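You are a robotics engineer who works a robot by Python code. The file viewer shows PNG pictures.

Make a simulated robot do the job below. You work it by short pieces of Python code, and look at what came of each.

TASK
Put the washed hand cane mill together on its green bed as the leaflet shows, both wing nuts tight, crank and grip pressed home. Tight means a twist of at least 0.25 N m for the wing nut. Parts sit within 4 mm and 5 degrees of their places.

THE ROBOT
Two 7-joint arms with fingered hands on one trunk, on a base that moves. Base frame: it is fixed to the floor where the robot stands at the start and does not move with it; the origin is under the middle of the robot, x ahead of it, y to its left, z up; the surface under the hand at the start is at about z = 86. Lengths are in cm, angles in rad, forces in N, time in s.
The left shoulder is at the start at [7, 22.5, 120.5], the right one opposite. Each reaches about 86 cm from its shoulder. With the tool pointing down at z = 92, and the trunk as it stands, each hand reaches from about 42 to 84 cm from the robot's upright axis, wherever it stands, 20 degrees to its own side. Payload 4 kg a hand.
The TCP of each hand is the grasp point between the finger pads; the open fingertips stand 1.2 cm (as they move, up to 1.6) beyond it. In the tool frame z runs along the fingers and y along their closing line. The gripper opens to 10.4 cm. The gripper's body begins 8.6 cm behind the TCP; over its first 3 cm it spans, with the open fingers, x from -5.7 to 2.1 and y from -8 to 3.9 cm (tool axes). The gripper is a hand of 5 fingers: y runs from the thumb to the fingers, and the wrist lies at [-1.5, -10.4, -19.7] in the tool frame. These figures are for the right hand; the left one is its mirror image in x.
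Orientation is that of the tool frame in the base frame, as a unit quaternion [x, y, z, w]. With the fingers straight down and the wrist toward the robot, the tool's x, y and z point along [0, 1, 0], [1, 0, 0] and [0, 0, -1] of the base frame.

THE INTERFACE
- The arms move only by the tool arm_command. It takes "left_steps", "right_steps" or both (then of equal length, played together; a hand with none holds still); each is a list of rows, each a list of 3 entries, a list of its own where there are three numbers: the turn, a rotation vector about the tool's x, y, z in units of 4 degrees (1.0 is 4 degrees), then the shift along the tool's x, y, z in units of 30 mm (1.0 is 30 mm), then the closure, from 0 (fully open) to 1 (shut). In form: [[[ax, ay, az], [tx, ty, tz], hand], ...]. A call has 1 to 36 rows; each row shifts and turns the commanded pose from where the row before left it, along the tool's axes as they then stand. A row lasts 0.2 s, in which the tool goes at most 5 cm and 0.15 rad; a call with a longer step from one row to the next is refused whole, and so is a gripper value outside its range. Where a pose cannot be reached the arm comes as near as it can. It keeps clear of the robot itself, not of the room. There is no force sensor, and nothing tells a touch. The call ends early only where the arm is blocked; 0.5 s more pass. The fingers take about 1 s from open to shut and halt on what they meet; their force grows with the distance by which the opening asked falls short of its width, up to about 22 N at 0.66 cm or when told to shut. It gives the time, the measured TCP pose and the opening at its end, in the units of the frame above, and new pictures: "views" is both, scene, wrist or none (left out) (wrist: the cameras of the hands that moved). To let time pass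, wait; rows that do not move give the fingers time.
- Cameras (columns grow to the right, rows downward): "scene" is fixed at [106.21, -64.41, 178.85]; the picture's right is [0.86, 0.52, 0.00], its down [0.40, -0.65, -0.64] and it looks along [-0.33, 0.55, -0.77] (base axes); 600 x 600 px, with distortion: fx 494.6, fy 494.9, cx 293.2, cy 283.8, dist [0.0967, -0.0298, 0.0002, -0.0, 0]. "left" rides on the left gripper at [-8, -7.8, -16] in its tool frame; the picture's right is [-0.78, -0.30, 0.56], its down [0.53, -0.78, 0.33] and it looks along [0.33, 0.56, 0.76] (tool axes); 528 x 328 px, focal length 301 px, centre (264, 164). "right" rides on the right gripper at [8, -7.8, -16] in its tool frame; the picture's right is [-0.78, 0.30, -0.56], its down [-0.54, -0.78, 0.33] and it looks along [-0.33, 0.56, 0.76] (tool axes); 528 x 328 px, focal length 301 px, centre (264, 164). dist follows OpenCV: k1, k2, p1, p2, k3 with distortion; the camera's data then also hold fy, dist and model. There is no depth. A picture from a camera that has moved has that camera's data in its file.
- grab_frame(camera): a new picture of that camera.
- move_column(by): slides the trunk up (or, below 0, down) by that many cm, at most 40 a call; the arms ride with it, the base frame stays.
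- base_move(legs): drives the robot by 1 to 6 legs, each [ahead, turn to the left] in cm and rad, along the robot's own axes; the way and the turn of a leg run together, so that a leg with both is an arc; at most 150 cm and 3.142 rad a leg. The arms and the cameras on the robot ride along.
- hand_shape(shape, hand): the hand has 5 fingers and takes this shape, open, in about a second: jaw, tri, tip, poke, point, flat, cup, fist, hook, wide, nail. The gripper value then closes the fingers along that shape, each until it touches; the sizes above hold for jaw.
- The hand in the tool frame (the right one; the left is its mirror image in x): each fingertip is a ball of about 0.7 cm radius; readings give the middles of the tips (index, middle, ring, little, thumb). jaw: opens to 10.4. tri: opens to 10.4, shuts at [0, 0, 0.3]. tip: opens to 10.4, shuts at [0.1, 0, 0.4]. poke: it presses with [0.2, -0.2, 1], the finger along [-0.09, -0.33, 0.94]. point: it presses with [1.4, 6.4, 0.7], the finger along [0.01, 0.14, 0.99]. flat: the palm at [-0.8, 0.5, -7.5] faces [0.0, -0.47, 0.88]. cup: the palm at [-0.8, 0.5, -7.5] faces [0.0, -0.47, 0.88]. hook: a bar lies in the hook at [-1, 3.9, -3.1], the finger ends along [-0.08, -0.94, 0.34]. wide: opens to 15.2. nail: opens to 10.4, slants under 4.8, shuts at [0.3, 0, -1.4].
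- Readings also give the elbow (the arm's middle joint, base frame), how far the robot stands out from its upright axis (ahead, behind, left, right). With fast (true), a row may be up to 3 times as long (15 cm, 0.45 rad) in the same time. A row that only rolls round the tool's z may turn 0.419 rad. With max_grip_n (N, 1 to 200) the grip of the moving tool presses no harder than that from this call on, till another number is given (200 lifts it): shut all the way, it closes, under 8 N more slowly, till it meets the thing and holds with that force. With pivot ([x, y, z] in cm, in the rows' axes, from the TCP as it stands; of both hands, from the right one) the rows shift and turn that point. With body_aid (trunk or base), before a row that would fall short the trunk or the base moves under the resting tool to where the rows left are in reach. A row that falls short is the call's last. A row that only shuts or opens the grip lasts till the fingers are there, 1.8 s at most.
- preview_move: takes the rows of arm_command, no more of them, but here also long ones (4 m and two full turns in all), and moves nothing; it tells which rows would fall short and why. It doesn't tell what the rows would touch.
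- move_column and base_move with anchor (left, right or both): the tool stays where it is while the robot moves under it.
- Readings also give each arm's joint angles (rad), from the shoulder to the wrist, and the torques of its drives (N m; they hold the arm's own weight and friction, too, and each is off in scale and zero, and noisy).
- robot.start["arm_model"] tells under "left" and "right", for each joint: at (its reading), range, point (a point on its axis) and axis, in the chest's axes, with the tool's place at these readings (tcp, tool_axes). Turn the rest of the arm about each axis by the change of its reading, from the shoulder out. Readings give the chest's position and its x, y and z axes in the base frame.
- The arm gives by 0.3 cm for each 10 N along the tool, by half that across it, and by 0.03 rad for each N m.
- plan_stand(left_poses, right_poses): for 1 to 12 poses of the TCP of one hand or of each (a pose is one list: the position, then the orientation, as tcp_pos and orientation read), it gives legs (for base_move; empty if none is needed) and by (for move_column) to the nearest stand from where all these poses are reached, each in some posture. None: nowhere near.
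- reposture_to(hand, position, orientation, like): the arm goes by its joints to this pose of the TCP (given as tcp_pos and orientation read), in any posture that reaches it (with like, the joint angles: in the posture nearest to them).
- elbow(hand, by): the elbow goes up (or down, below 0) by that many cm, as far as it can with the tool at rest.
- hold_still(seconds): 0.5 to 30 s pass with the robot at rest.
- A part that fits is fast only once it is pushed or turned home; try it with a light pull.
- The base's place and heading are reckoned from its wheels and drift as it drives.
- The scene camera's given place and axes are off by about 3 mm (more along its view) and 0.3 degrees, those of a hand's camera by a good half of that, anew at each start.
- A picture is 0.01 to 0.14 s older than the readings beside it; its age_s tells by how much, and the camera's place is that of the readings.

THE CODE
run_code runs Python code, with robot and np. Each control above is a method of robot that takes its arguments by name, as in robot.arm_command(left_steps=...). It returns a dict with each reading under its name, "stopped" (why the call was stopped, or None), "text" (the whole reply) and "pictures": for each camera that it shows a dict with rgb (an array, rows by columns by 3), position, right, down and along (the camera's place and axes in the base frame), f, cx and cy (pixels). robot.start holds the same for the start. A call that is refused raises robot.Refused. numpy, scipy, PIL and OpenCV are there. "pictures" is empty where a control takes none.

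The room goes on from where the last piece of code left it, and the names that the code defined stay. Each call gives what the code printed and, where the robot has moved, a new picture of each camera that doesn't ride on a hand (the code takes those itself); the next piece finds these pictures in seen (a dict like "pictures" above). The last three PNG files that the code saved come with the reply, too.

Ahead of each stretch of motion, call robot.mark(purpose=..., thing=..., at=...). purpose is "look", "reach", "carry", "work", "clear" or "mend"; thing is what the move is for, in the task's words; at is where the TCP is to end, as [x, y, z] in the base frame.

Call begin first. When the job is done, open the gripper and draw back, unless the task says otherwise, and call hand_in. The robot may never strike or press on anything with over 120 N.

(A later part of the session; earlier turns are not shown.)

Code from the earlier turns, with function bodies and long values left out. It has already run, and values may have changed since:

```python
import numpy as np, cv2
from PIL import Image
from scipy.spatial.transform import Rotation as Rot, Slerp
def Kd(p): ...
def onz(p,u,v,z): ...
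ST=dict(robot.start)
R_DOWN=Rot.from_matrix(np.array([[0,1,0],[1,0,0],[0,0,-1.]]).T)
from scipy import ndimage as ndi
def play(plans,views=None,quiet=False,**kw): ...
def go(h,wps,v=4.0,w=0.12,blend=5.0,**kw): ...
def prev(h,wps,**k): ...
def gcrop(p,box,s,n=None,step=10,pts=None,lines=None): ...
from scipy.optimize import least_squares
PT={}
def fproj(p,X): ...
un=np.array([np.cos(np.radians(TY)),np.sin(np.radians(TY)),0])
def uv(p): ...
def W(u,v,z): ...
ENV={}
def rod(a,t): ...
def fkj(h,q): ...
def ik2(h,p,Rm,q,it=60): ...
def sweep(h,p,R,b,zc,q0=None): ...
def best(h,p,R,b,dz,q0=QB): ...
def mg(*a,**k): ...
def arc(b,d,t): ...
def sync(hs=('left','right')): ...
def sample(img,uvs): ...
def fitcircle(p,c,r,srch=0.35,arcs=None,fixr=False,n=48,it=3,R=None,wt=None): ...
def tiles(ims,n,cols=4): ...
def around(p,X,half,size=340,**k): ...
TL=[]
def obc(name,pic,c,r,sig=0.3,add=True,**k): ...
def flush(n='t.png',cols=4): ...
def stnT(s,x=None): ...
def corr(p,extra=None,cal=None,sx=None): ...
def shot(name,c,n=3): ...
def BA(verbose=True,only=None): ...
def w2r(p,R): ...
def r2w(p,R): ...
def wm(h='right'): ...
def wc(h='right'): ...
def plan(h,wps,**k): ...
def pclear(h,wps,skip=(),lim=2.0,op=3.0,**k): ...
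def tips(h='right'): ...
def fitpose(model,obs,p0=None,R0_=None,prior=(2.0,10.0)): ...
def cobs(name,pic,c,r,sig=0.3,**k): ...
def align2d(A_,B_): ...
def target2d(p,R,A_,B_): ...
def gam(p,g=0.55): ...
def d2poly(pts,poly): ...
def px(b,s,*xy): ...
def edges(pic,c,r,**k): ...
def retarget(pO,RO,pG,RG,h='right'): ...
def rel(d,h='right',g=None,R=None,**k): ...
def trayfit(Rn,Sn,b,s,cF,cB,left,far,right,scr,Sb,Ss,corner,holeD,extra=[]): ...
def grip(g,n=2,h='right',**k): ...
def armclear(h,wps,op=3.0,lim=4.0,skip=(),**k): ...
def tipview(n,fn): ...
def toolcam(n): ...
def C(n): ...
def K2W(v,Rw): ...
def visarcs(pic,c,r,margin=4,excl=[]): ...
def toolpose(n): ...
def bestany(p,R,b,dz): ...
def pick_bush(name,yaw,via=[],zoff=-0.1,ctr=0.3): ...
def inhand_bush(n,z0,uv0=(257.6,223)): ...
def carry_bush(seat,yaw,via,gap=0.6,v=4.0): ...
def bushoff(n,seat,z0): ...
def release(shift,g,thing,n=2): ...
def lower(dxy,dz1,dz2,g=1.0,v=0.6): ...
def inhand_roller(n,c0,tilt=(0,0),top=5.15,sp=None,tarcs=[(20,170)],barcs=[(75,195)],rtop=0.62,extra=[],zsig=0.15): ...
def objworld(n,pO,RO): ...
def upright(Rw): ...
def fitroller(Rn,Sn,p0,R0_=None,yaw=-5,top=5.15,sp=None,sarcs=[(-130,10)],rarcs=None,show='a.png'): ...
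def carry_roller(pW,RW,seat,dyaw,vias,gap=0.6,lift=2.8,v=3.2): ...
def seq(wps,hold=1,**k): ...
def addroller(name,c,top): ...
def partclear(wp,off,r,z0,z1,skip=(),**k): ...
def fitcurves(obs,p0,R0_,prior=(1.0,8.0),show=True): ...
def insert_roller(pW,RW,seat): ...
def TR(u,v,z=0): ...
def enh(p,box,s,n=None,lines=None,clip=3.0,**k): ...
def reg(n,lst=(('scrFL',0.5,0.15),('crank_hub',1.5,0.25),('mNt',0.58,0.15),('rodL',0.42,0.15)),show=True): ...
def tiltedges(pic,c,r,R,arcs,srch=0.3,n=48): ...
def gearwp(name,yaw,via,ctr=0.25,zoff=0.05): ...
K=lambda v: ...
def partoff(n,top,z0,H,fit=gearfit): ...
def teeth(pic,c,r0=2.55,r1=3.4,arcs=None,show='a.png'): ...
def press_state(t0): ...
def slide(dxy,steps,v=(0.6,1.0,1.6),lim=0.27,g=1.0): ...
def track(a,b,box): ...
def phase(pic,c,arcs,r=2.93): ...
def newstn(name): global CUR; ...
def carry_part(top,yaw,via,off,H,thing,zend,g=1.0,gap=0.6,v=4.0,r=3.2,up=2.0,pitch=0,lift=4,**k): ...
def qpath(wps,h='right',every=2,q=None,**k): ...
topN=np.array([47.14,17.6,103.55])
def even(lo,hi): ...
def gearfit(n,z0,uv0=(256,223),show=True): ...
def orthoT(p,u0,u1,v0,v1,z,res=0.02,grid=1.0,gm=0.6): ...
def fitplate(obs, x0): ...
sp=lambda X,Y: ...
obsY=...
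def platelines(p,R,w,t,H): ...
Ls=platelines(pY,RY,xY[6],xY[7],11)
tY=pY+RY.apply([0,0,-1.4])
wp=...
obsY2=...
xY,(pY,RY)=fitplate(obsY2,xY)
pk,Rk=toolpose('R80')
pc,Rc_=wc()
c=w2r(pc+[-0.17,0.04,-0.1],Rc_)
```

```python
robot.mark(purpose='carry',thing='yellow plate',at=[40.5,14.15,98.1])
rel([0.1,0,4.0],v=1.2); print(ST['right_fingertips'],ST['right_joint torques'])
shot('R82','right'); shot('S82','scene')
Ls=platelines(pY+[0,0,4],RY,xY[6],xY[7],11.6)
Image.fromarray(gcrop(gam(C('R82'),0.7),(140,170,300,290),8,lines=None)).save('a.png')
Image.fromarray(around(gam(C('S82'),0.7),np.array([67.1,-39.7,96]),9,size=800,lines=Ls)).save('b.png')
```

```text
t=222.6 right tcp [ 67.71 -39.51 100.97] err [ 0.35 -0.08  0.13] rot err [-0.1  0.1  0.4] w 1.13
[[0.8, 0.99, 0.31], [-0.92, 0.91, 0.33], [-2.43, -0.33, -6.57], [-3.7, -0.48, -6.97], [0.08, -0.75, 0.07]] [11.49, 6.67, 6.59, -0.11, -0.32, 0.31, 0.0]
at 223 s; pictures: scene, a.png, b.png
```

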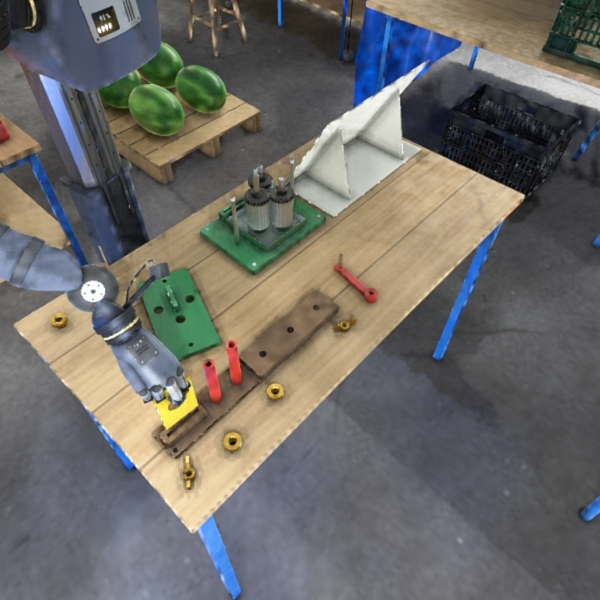

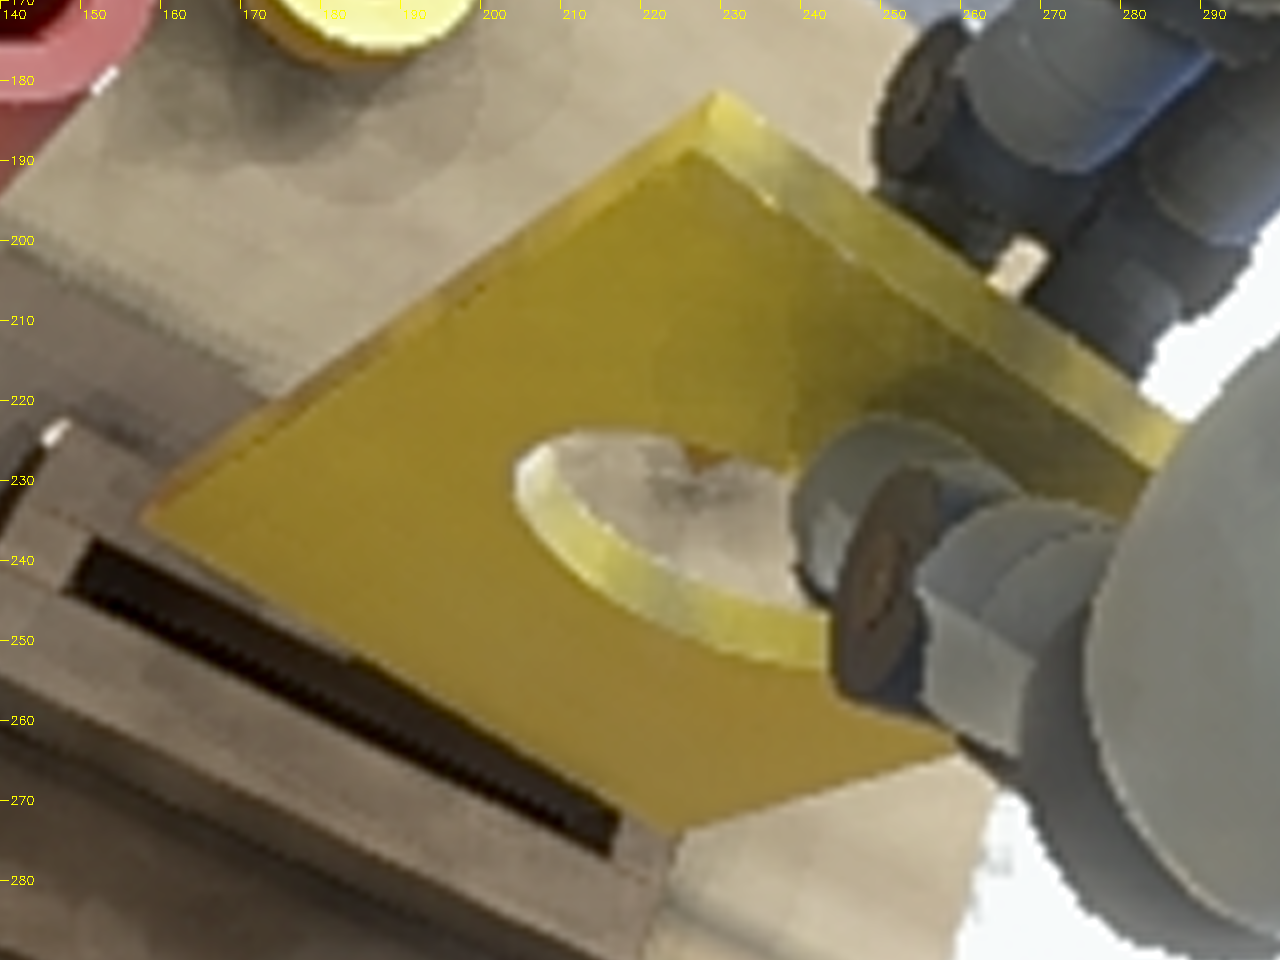

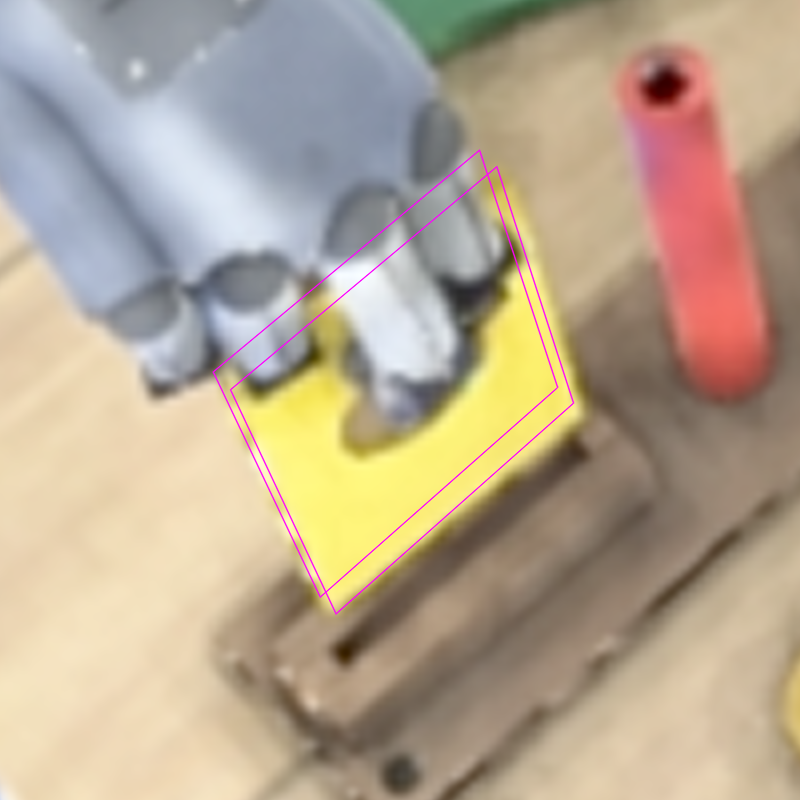

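```python
obc('bush4','R82',PT['bush4'],1.65,srch=0.3); obc('sp2t','R82',PT['sp2t'],1.05,srch=0.2); TL.clear(); BA(only=['zz'])
WY,TY=6.92,0.57
def edgepts(pic,A_,B_,ts,srch=2.5):
    """sub-pixel edge points near the projection of segment A-B"""
    p=C(pic); a,b=fproj(p,np.array([A_,B_])); d=(b-a)/np.linalg.norm(b-a); n=np.array([-d[1],d[0]]); t=np.linspace(-srch,srch,41)
    c=fproj(p,np.array([A_+(B_-A_)*s for s in ts])); col=0
    for k in (-1,0,1): col=col+sample(p['rgb'],c[:,None]+d*k+n*t[None,:,None])
    g=np.linalg.norm(ndi.gaussian_filter1d(col,2.5,axis=1,order=1),axis=-1)*np.exp(-0.5*(t/srch)**2); j=g[:,1:-1].argmax(1)+1
    return c+n*t[j][:,None]
def fitY(Rn,Sn,p0,R0_,H=None,it=3,srch=3.0,extra=[],edg=None,sedg=None):
    x=np.r_[np.zeros(6),H or 11.6]
    pose=lambda x:(p0+x[:3],Rot.from_rotvec(np.radians(x[3:6]))*R0_)
    def cn(x,m): p,R=pose(x); return p+R.apply([m[0]*TY/2,m[1]*WY/2,-m[2]*x[6]])
    E_=edg or [((-1,1,0),(-1,-1,0),0.1,0.65),((1,1,0),(1,-1,0),0.05,0.25),((1,1,0),(1,1,1),0.08,0.92),((-1,1,1),(-1,-1,1),0.06,0.94),((-1,-1,1),(-1,-1,0),0.06,0.42)]
    S_=sedg if sedg is not None else [((1,1,1),(1,-1,1),0.15,0.85),((1,1,0),(1,1,1),0.3,0.9),((-1,-1,0),(-1,-1,1),0.3,0.9)]
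    for k in range(it):
        obs=[(Rn,a,b,edgepts(Rn,cn(x,a),cn(x,b),np.linspace(t0,t1,8),srch if k==0 else 1.5),0.6) for a,b,t0,t1 in E_]
        if Sn: obs+=[(Sn,a,b,edgepts(Sn,cn(x,a),cn(x,b),np.linspace(t0,t1,4),1.5),1.2) for a,b,t0,t1 in S_]
        def f(x,parts=False):
            o=[d2poly(q,fproj(C(n),np.array([cn(x,a),cn(x,b)])))/s for n,a,b,q,s in obs]+[(fproj(C(Rn),cn(x,m))[0]-q)/0.5 for m,q in extra]
            return o if parts else np.concatenate(o+[x[:3]/1.0,x[3:6]/8,[(x[6]-(H or 11.6))/(0.01 if H else 1)]])
        r=least_squares(f,x,loss='soft_l1',f_scale=1.5); x=r.x
    p,R=pose(x); sd=np.sqrt(np.diag(np.linalg.inv(r.jac.T@r.jac))); RT=Rot.from_euler('z',-12.2,degrees=True)
    print('top',p.round(2),'rot vs table',(RT.inv()*R).as_rotvec(degrees=True).round(2),'H %.2f'%x[6],'sd',sd.round(2),'rms',[round(float(np.sqrt((o**2).mean())),1) for o in f(x,True)])
    print('bottom corners uv',uv(cn(x,(0,1,1))).round(2),uv(cn(x,(0,-1,1))).round(2))
    Ls=platelines(p,R,WY,TY,x[6]); im=gcrop(gam(C(Rn),0.7),(120,170,300,300),6,lines=Ls)
    for n,a,b,q,s in obs:
        if n==Rn:
            for q_ in q: cv2.circle(im,tuple(((q_-[120,170])*6).round().astype(int)),2,(0,255,255),-1)
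    if Sn: im=np.hstack([im,around(gam(C(Sn),0.7),p-[0,0,6],9,size=780,lines=Ls)[:780,:780]])
    Image.fromarray(im).save('a.png'); return p,R,x[6]
pc0,Rc0=fitcurves([(np.array([-TY/2,WY/2,0]),'R82',[(226.2,188.5)],0.5),(np.array([TY/2,WY/2,0]),'R82',[(230,181)],0.5),(np.array([-TY/2,WY/2,-11.6]),'R82',[(157.8,235.2)],0.5),(np.array([-TY/2,-WY/2,-11.6]),'R82',[(224,274.3)],0.5),
  (np.array([[-TY/2,WY/2,0],[-TY/2,-WY/2,0]]),'R82',[(283,229.5)],0.5)],pY+[0.3,0,4],RY,prior=(0.3,8))
pP,RP,HY=fitY('R82','S82',pc0,Rc0)
```

```text
bush4 R82 [ 77.1  -37.74  88.02] r 1.66 rms 0.008
sp2t R82 [ 68.82 -31.92  99.94] r 1.05 rms 0.004
  big L0 gear3_old [-1.9 -0.1]
  big R45 mFt [-0.7 -1.2]
cost 78.4 n 349 {'scene': [0.05, 0.06, 0.87, 0.17, -0.1, 0.15], 'left': [0.03, -0.01, -0.06, 0.14, -0.14, 0.02], 'right': [-0.1, -0.27, -0.12, -0.02, -0.18, -0.21]} {'B': [-0.19, -0.16, -0.05], 'M': [-0.21, -0.09, -0.0], 'B2': [-0.2, 0.02, -0.15], 'C': [-0.12, -0.11, -0.16], 'M2': [-0.16, -0.08, -0.16]}
pose [ 67.36 -39.64 102.33] euler zyx [-16.27   0.51   0.12] sd [0.1  0.08 0.17 0.19 0.32 0.4 ] rms [0.3, 0.2, 0.4, 0.4, 0.9]
top [ 67.43 -39.66 102.29] rot vs table [ 0.47  1.2  -3.39] H 11.52 sd [0.11 0.1  0.22 0.57 0.67 0.33 0.27] rms [0.3, 0.3, 0.2, 0.8, 0.1, 0.1, 0.5, 0.4]
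bottom corners uv [ 74.25 -20.96  90.8 ] [ 73.84 -27.87  90.75]
at 223 s; pictures: a.png
```

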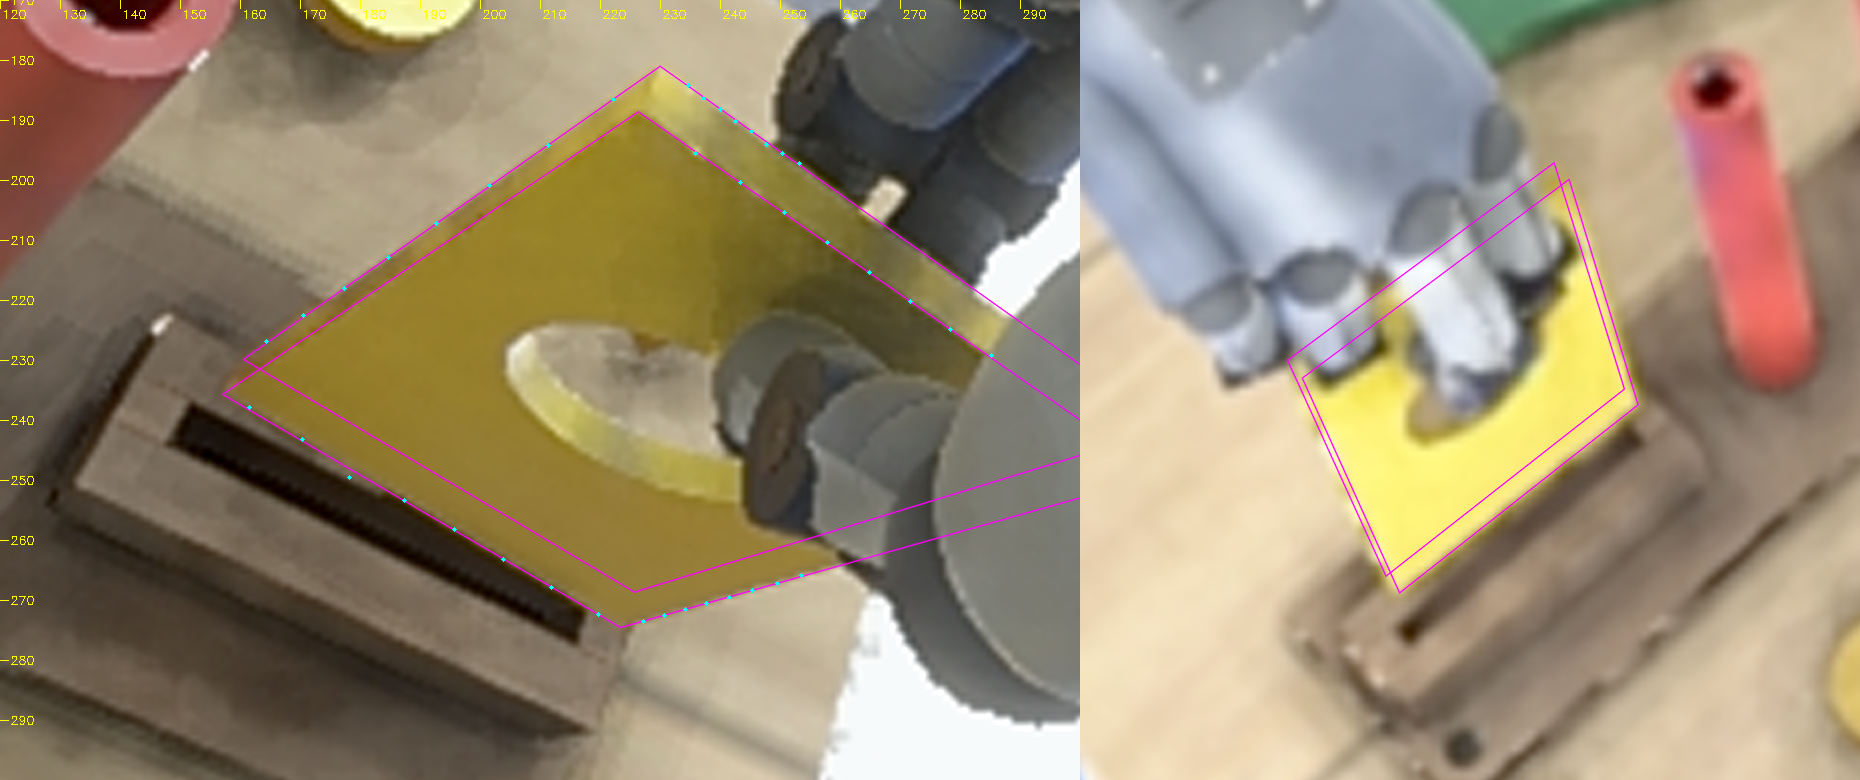

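```python
ENV.pop('yel',None); HY=11.55; RT=Rot.from_euler('z',-12.2,degrees=True); slotC=W(36.57,22.39,90.05)
pk,Rk=toolpose('R82'); pYk,RYk=Rk.inv().apply(pP-pk),Rk.inv()*RP   # plate in the tool's K frame
def toolfor(pG,RG,pO,RO):
    Rk=RG*RO.inv(); return pG-Rk.apply(pO),Rk*R_DOWN
q,Rq=toolfor(slotC+[0,0,HY+0.7],RT,pYk,RYk); print(q,Rq.as_matrix()[:,1])
pc,Rc_=wc()
wp=[(np.array([60,-37.5,103.2]),Rc_,1.0),(np.array([49.5,-13,103.5]),Rq,1.0),(np.array([41.3,3,102.6]),Rq,1.0,3.5),(q+[-0.3,-1.5,0.4],Rq,1.0,3.0),(q,Rq,1.0,1.2)]
armclear('right',wp+[(q-[0,0,2.7],Rq,1.0)],op=0.6,blend=5)
for s_ in (-1,0,1): partclear(wp,R_DOWN.inv().apply(pYk+[0,3.3*s_,0]),0.4,-HY,0,blend=5)
prev('right',wp+[(q-[0,0,2.7],Rq,1.0)],blend=5); qpath(wp,blend=5,every=3)
```

```text
[ 40.50858985  14.1947821  100.82108514] [ 0.98443407 -0.15167269  0.08879724]
clearance {'rodR': (3.8, 'fing', [42.0, 4.0, 102.0]), 'mN': (1.7, 'fing', [41.0, 14.0, 98.0]), 'mD': (3.8, 'fing', [41.0, 14.0, 98.0])} | joint margin -0.05 end q [ 0.57 -0.04 -1.82  1.78 -0.12 -1.95  1.89] elbow [ 38. -15. 116.]
part clearance {}
part clearance {}
part clearance {'sp2': (3.3, [66.0, -39.0, 101.0]), 'mN': (2.7, [41.0, 14.0, 101.0])}
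22 every row is in reach
[ 61. -37. 103.] [ 1.04  1.36 -1.71  1.89  0.32 -0.69  1.49] [ 28. -50. 139.]
[ 56. -27. 103.] [ 0.96  1.28 -1.73  2.18  0.12 -1.02  1.68] [ 29. -49. 137.]
[ 51. -17. 103.] [ 0.88  1.02 -1.76  2.33  0.01 -1.41  1.78] [ 34. -45. 132.]
[ 47.  -7. 103.] [ 0.78  0.68 -1.79  2.34 -0.06 -1.77  1.84] [ 39. -37. 125.]
[ 42.   2. 103.] [ 0.61  0.34 -1.75  2.22 -0.18 -1.78  1.79] [ 38. -27. 118.]
[ 40.  10. 102.] [ 0.24  0.09 -1.5   1.99 -0.52 -1.85  1.45] [ 28. -19. 112.]
[ 41.  14. 101.] [ 0.19 -0.03 -1.47  1.85 -0.58 -1.88  1.42] [ 27. -15. 112.]
at 223 s; pictures: scene
```

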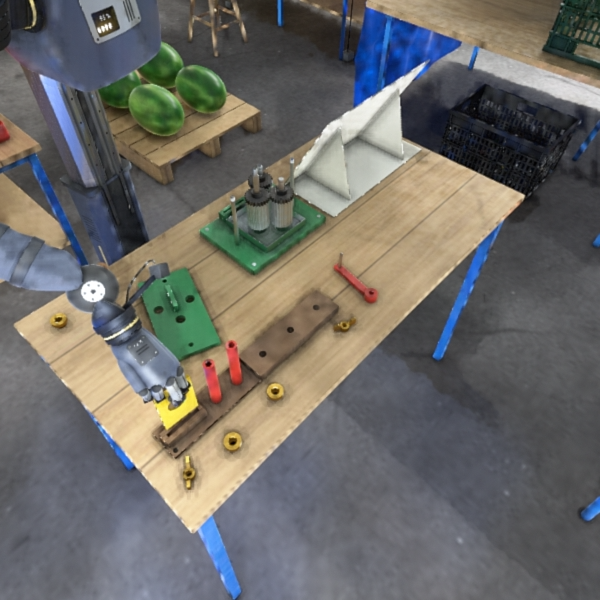

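```python
go('right',wp,blend=5); print(ST['right_fingertips'],ST['right_joint angles'],ST['right_elbow'])
shot('R83','right',n=4); shot('S83','scene')
def slotlines(z=90.05): return [np.array([W(36.57+a*0.335,22.39+b*3.56,z) for a,b in ((1,1),(1,-1),(-1,-1),(-1,1),(1,1))])]
pk,Rk=toolpose('R83'); pP,RP=pk+Rk.apply(pYk),Rk*RYk
Image.fromarray(gcrop(gam(C('R83'),0.7),(0,0,528,328),2.4,step=20,lines=slotlines()+platelines(pP,RP,WY,TY,HY),pts=np.array([PT[k] for k in ['scrFL','scrNL','mDt','rodL','mFt','mNt']]))).save('a.png')
```

```text
t=227.3 right tcp [ 40.77  14.22 100.84] err [ 0.13 -0.14  0.02] rot err [0.2 0.  0.5] w 1.13
[[0.8, 0.99, 0.31], [-0.92, 0.91, 0.33], [-2.43, -0.33, -6.57], [-3.7, -0.48, -6.97], [0.04, -0.7, 0.13]] [0.29, -0.012, -1.543, 1.854, -0.471, -1.922, 1.513] [29.74, -15.54, 112.77]
at 227 s; pictures: scene, a.png
```

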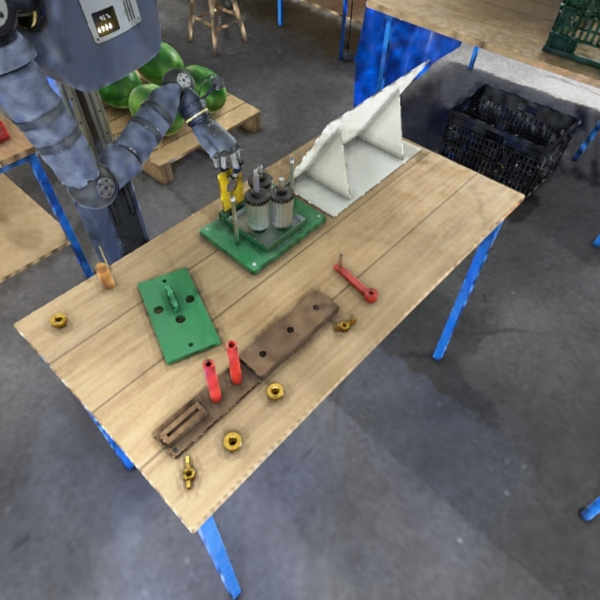

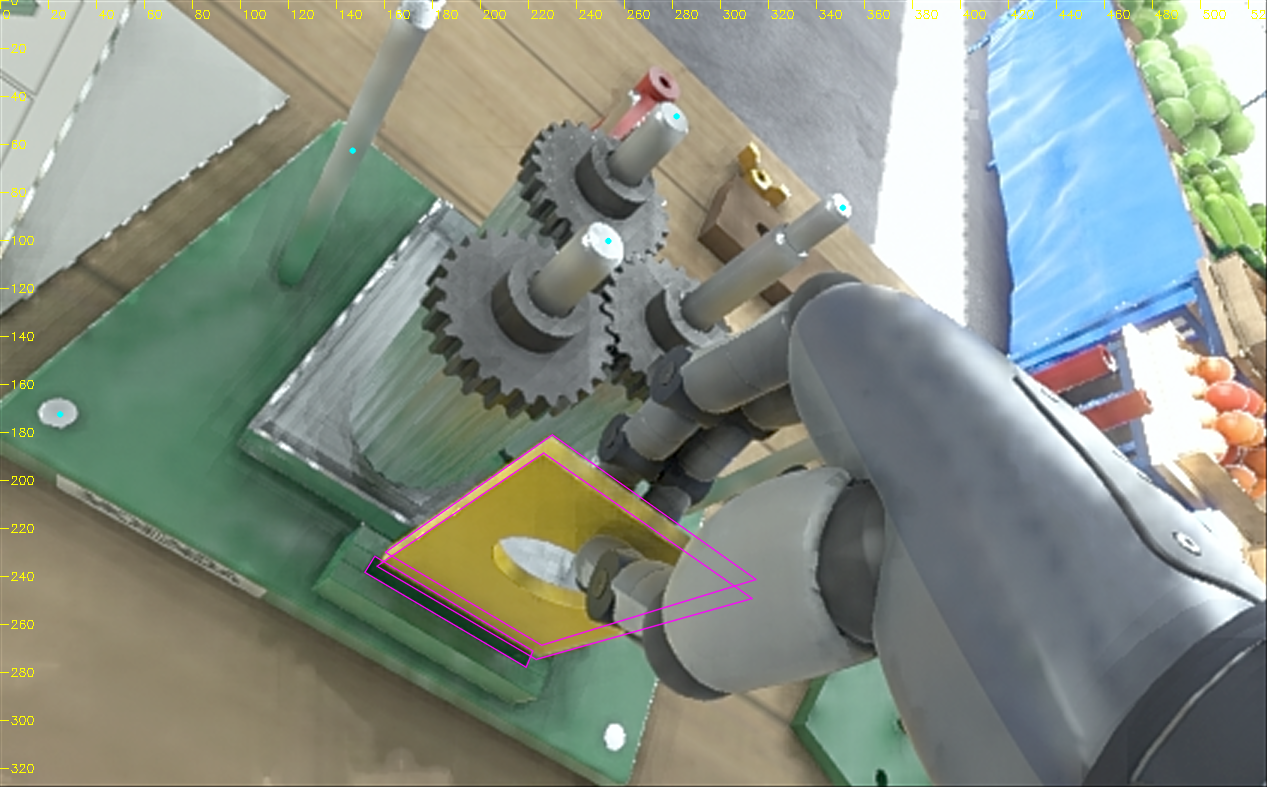

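```python
PT['scrNR']=onz(C('R83'),256,306.5,88.05); print(PT['scrNR'])
obc('scrNR','S83',PT['scrNR'],0.5,srch=0.25,sig=0.5)
reg('R83',lst=(('scrNL',0.5,0.25),('scrNR',0.5,0.15),('mDt',0.38,0.2),('mNt',0.58,0.25),('mFt',0.58,0.25),('crank_hub',1.5,0.4)))
pk,Rk=toolpose('R83'); print(pk,wm()[0],wc()[0])
pP,RP,_=fitY('R83','S83',pk+Rk.apply(pYk),Rk*RYk,H=HY,sedg=[((1,1,0),(1,1,1),0.3,0.7),((-1,-1,0),(-1,-1,1),0.2,0.9)])
Image.fromarray(gcrop(gam(C('R83'),0.5),(125,210,235,300),10,lines=slotlines())).save('b.png')
```

```text
[38.25840482  4.9721695  88.05      ]
scrNR S83 [38.22  4.96 88.05] r 0.50 rms 0.008
scrNL R83 [43.34 28.39 88.05] r 0.50 rms 0.005
scrNR R83 [38.23  4.96 88.05] r 0.51 rms 0.011
mDt R83 [ 49.97  12.09 107.03] r 0.41 rms 0.020
mNt R83 [ 47.12  17.64 103.55] r 0.58 rms 0.009
mFt R83 [ 54.26  16.11 103.55] r 0.59 rms 0.011
crank_hub R83 [84.1   8.08 87.89] r 1.50 rms 0.018
  big L0 gear3_old [-1.9 -0.1]
  big R45 mFt [-0.7 -1.1]
cost 82.7 n 363 {'scene': [0.03, 0.07, 0.84, 0.16, -0.1, 0.15], 'left': [0.02, -0.01, -0.06, 0.13, -0.14, 0.02], 'right': [-0.08, -0.27, -0.12, -0.02, -0.17, -0.21]} {'B': [-0.19, -0.15, -0.06], 'M': [-0.22, -0.08, -0.01], 'B2': [-0.21, 0.03, -0.16], 'C': [-0.12, -0.1, -0.16], 'M2': [-0.16, -0.09, -0.16]}
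[ 40.5673153   14.08570645 100.90641951] [ 40.63771556  14.05089597 100.84      ] [ 40.50964591  14.18776957 100.82108514]
top [ 40.42  14.12 102.5 ] rot vs table [-0.27 -1.3   0.08] H 11.55 sd [0.09 0.07 0.15 0.24 0.24 0.39 0.01] rms [0.4, 0.4, 0.2, 0.1, 0.2, 0.1, 0.3]
bottom corners uv [36.78 25.75 90.93] [36.79 18.83 90.97]
at 227 s; pictures: r.png, a.png, b.png
```

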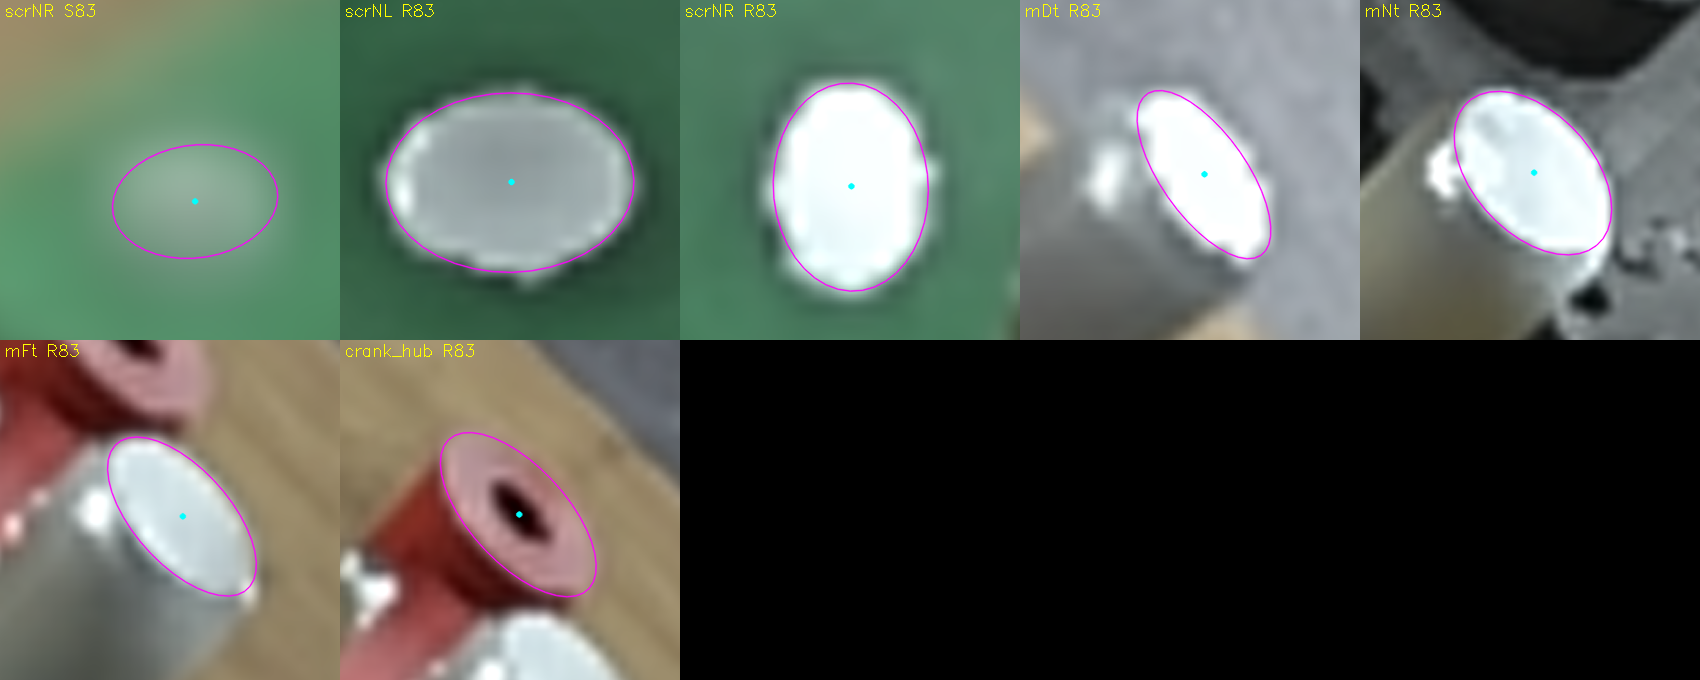

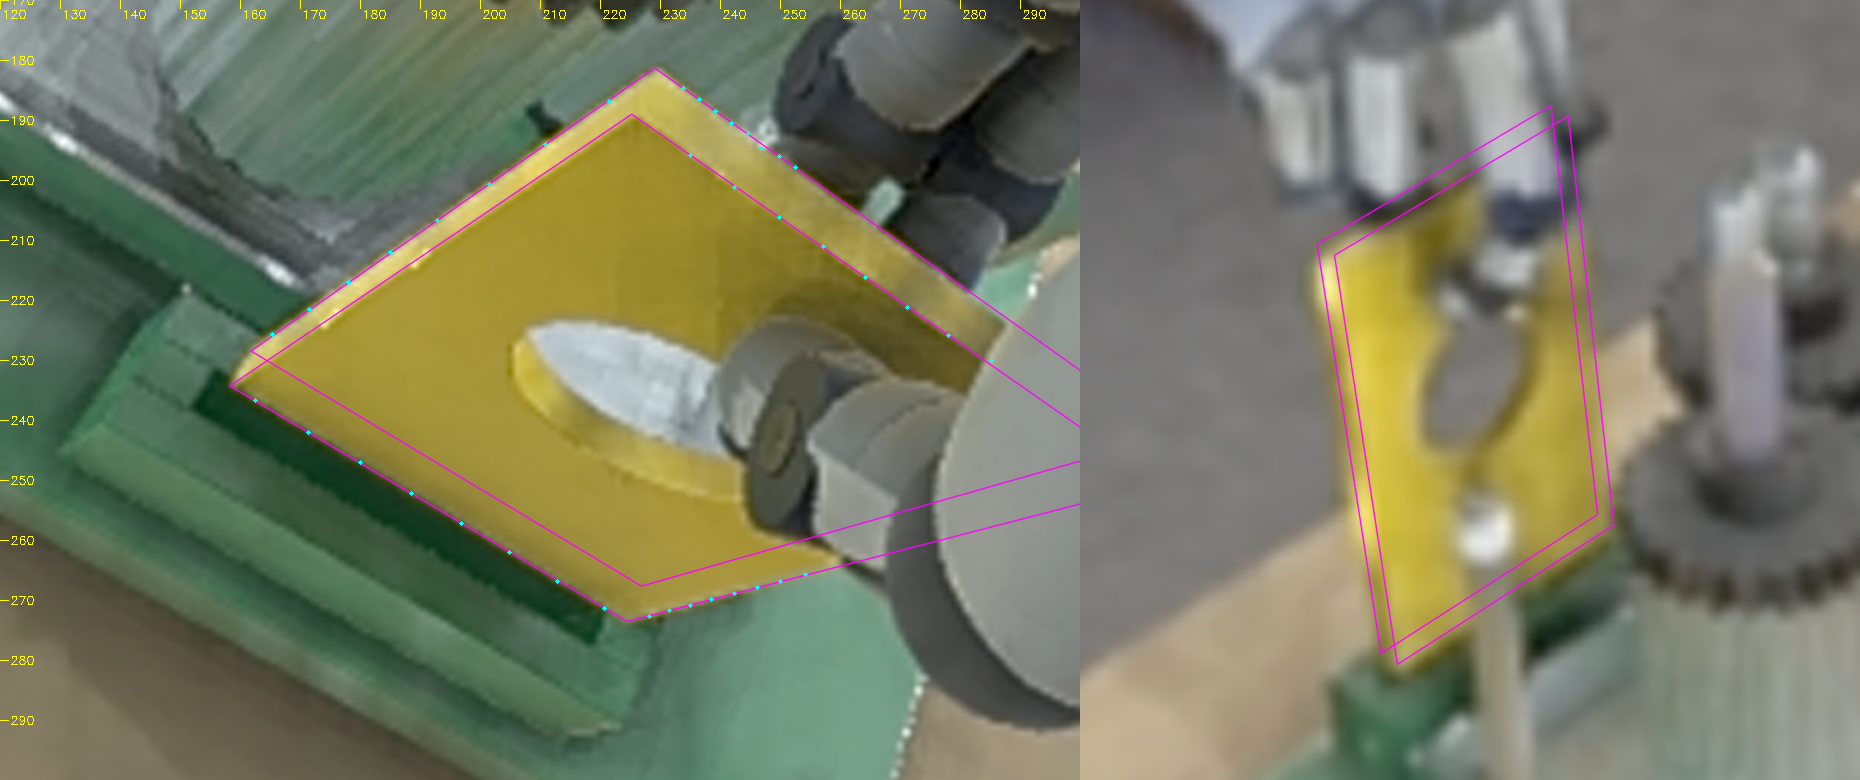

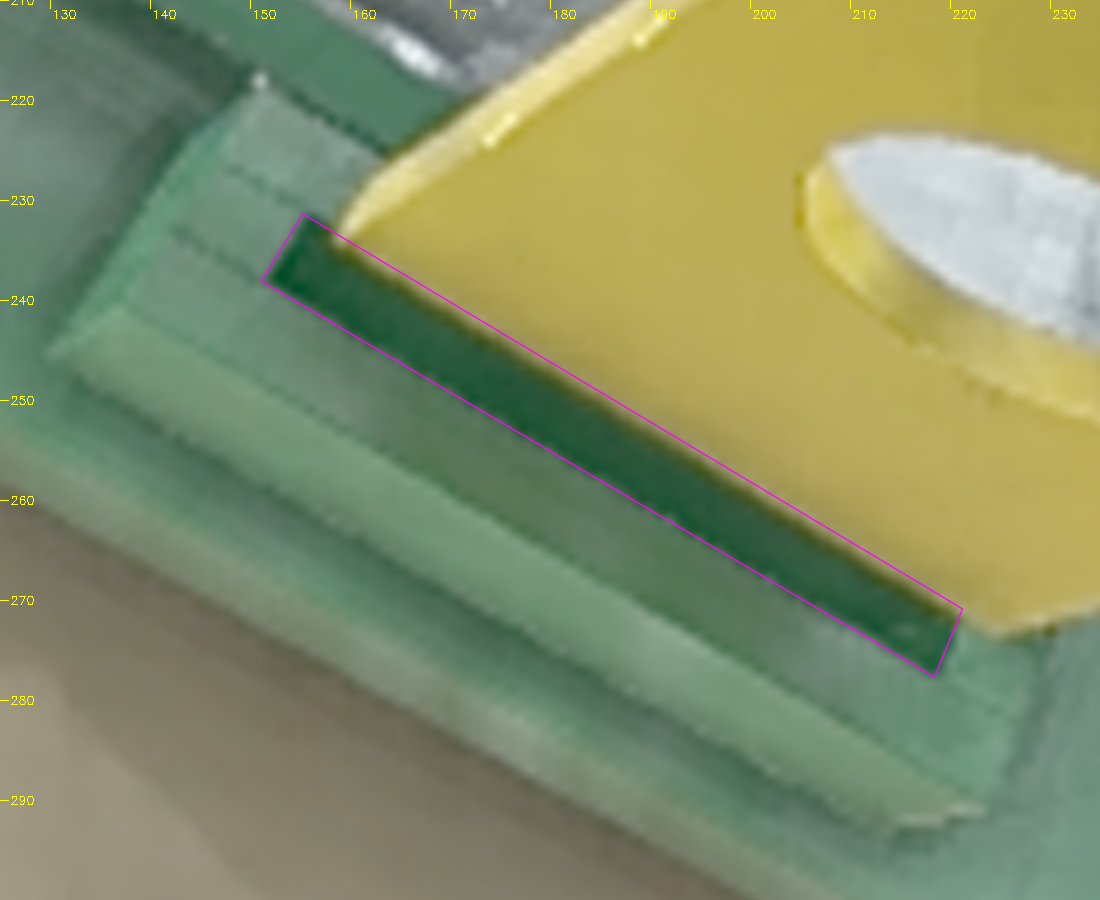

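```python
slotC=W(36.60,22.37,90.05)
def slotlines(z=90.05): return [np.array([W(36.60+a*0.335,22.37+b*3.54,z) for a,b in ((1,1),(1,-1),(-1,-1),(-1,1),(1,1))])]
pYk,RYk=Rk.inv().apply(pP-pk),Rk.inv()*RP
q,Rq=retarget(pP,RP,slotC+[0,0,HY+0.35],RT); print(q-wc()[0])
go('right',[(q,Rq,1.0)],v=0.35,w=0.015)
def slotcheck(n,s):
    shot(n,'right',n=4); shot(s,'scene')
    reg(n,lst=(('scrNL',0.5,0.25),('scrNR',0.5,0.25),('mDt',0.38,0.2),('mNt',0.58,0.25),('mFt',0.58,0.25)),show=False)
    pk,Rk=toolpose(n); print(pk.round(2),wm()[0].round(2),wc()[0].round(2))
    pP,RP,_=fitY(n,s,pk+Rk.apply(pYk),Rk*RYk,H=HY,sedg=[((1,1,0),(1,1,1),0.3,0.7),((-1,-1,0),(-1,-1,1),0.2,0.9)])
    Image.fromarray(gcrop(gam(C(n),0.5),(135,215,235,290),11,lines=slotlines())).save('b.png'); return pP,RP
pP,RP=slotcheck('R84','S84')
```

```text
[ 0.04655074  0.02632877 -0.54850158]
t=228.2 right tcp [ 40.71  14.3  100.4 ] err [ 0.02 -0.08  0.13] rot err [-0.2 -0.2  0.3] w 1.13
scrNL R84 [43.38 28.24 88.05] r 0.50 rms 0.007
scrNR R84 [38.3   4.84 88.06] r 0.50 rms 0.009
mDt R84 [ 49.9   12.04 107.07] r 0.41 rms 0.020
mNt R84 [ 47.16  17.52 103.54] r 0.58 rms 0.008
mFt R84 [ 54.3   16.   103.53] r 0.59 rms 0.017
  big L0 gear3_old [-1.9 -0.1]
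  big R45 mFt [-0.7 -1.1]
  big R55 mDt [ 0.7 -0.4]
cost 84.9 n 373 {'scene': [0.02, 0.05, 0.86, 0.17, -0.11, 0.15], 'left': [0.03, -0.01, -0.07, 0.14, -0.14, 0.02], 'right': [-0.08, -0.26, -0.13, -0.02, -0.17, -0.21]} {'B': [-0.19, -0.16, -0.05], 'M': [-0.21, -0.09, -0.0], 'B2': [-0.21, 0.03, -0.15], 'C': [-0.11, -0.11, -0.14], 'M2': [-0.16, -0.08, -0.16]}
[ 40.59  14.13 100.35] [ 40.58  14.14 100.4 ] [ 40.55  14.23 100.27]
top [ 40.49  14.13 101.91] rot vs table [-0.07  0.57 -0.25] H 11.55 sd [0.08 0.07 0.15 0.24 0.25 0.39 0.01] rms [0.4, 0.4, 0.1, 0.2, 0.1, 0.1, 0.4]
bottom corners uv [36.49 25.82 90.35] [36.46 18.9  90.36]
at 228 s; pictures: scene, a.png, b.png
```

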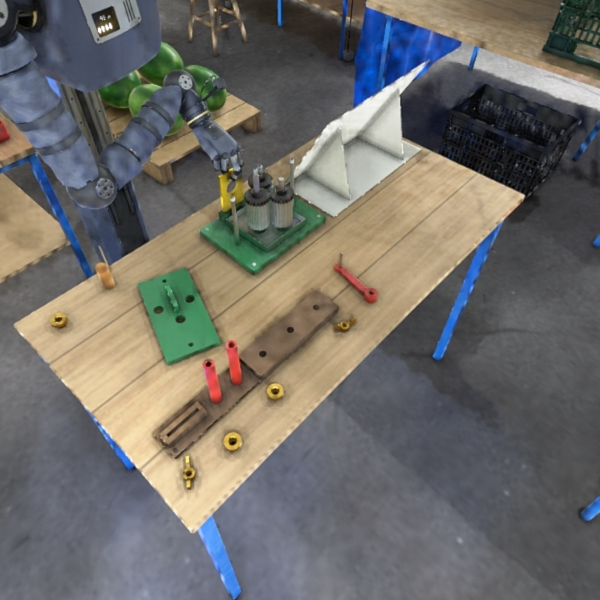

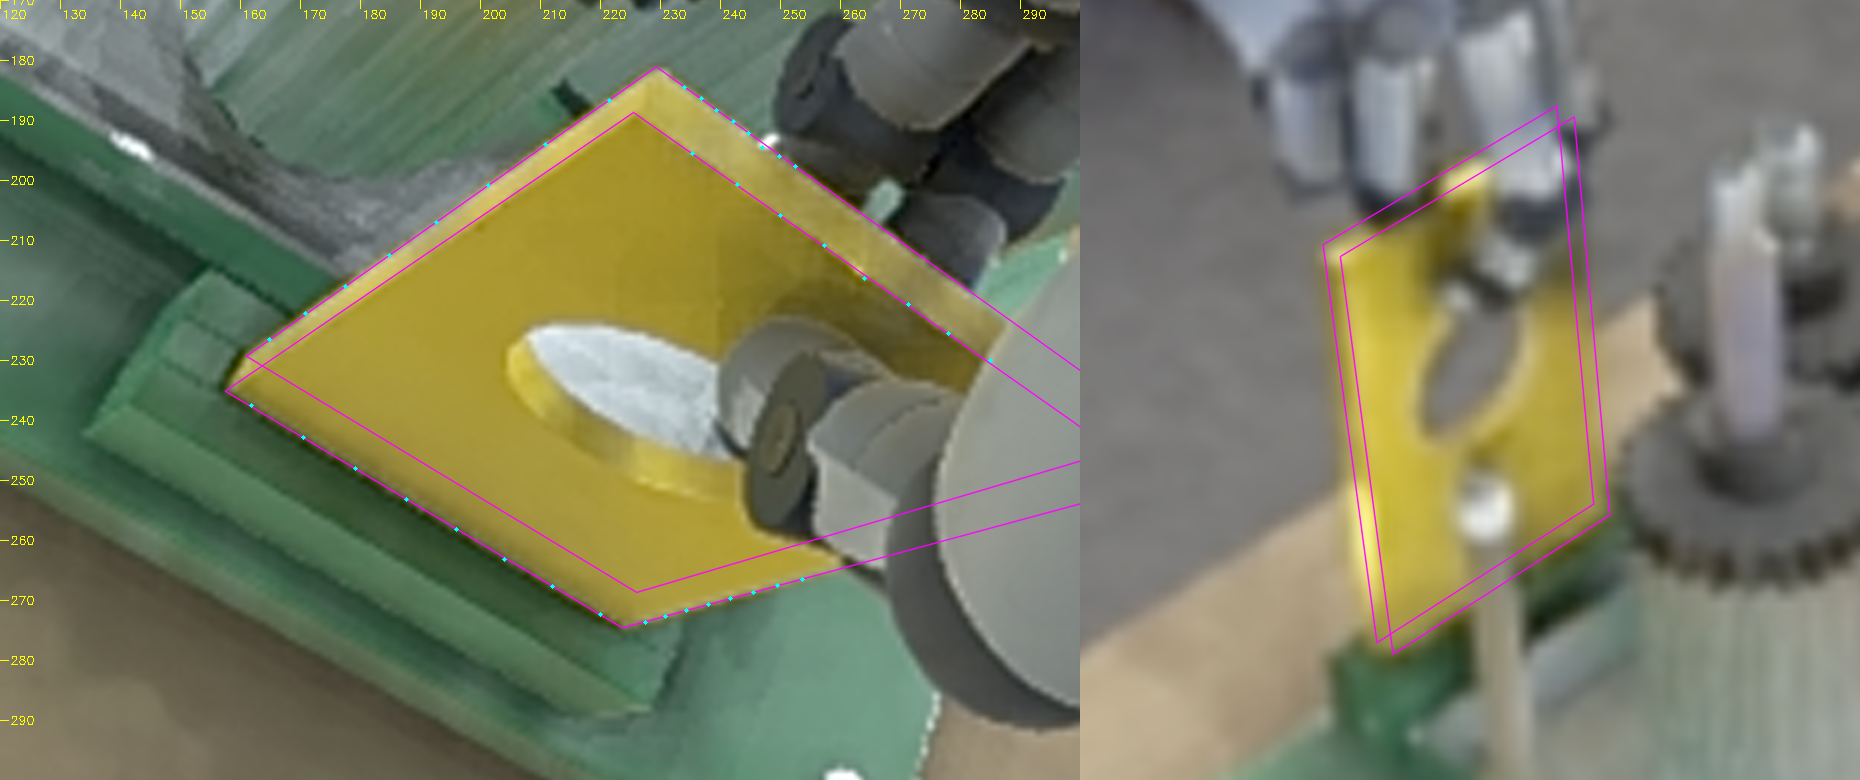

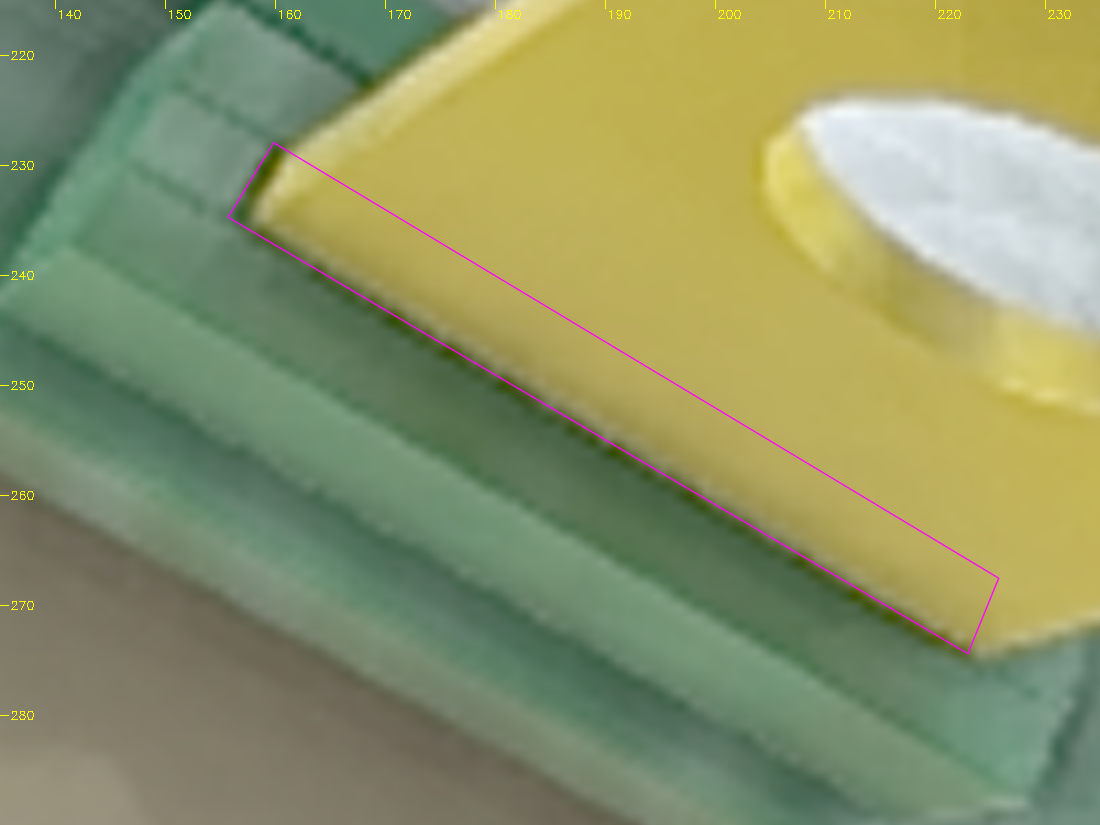

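```python
pk,Rk=toolpose('R84'); pYk,RYk=Rk.inv().apply(pP-pk),Rk.inv()*RP
pc,Rc_=wc(); t0=np.array(ST['right_joint torques'])
go('right',[(pc+0.11*un+[0,0,-0.15],Rc_,1.0)],v=0.3); print(press_state(t0))
pP,RP=slotcheck('R85','S85')
```

```text
t=228.6 right tcp [ 40.88  14.26 100.19] err [ 0.08 -0.1   0.07] rot err [-0.2 -0.2  0.3] w 1.13
(array([ 0.55,  0.43, -0.44,  0.03,  0.39, -0.18, -0.09]), 0.07)
scrNL R85 [43.44 28.45 88.06] r 0.49 rms 0.005
scrNR R85 [38.36  4.97 88.06] r 0.50 rms 0.007
mDt R85 [ 50.12  12.16 107.08] r 0.41 rms 0.013
mNt R85 [ 47.32  17.68 103.54] r 0.59 rms 0.009
mFt R85 [ 54.48  16.14 103.52] r 0.60 rms 0.016
  big L0 gear3_old [-1.9 -0.2]
  big R45 mFt [-0.7 -1.1]
  big R55 mDt [ 0.7 -0.5]
cost 90.1 n 383 {'scene': [-0.0, 0.07, 0.83, 0.17, -0.12, 0.15], 'left': [0.03, -0.02, -0.07, 0.14, -0.14, 0.01], 'right': [-0.06, -0.25, -0.12, -0.02, -0.16, -0.22]} {'B': [-0.19, -0.14, -0.05], 'M': [-0.21, -0.07, -0.0], 'B2': [-0.21, 0.03, -0.15], 'C': [-0.11, -0.11, -0.14], 'M2': [-0.18, -0.09, -0.15]}
[ 40.75  14.14 100.25] [ 40.73  14.09 100.19] [ 40.64  14.19 100.12]
top [ 40.67  14.11 101.86] rot vs table [-0.24  1.12 -0.54] H 11.55 sd [0.08 0.06 0.15 0.23 0.25 0.38 0.01] rms [0.2, 0.1, 0.1, 0.2, 0.1, 0.1, 0.2]
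bottom corners uv [36.57 25.8  90.3 ] [36.51 18.88 90.33]
at 229 s; pictures: scene, a.png, b.png
```

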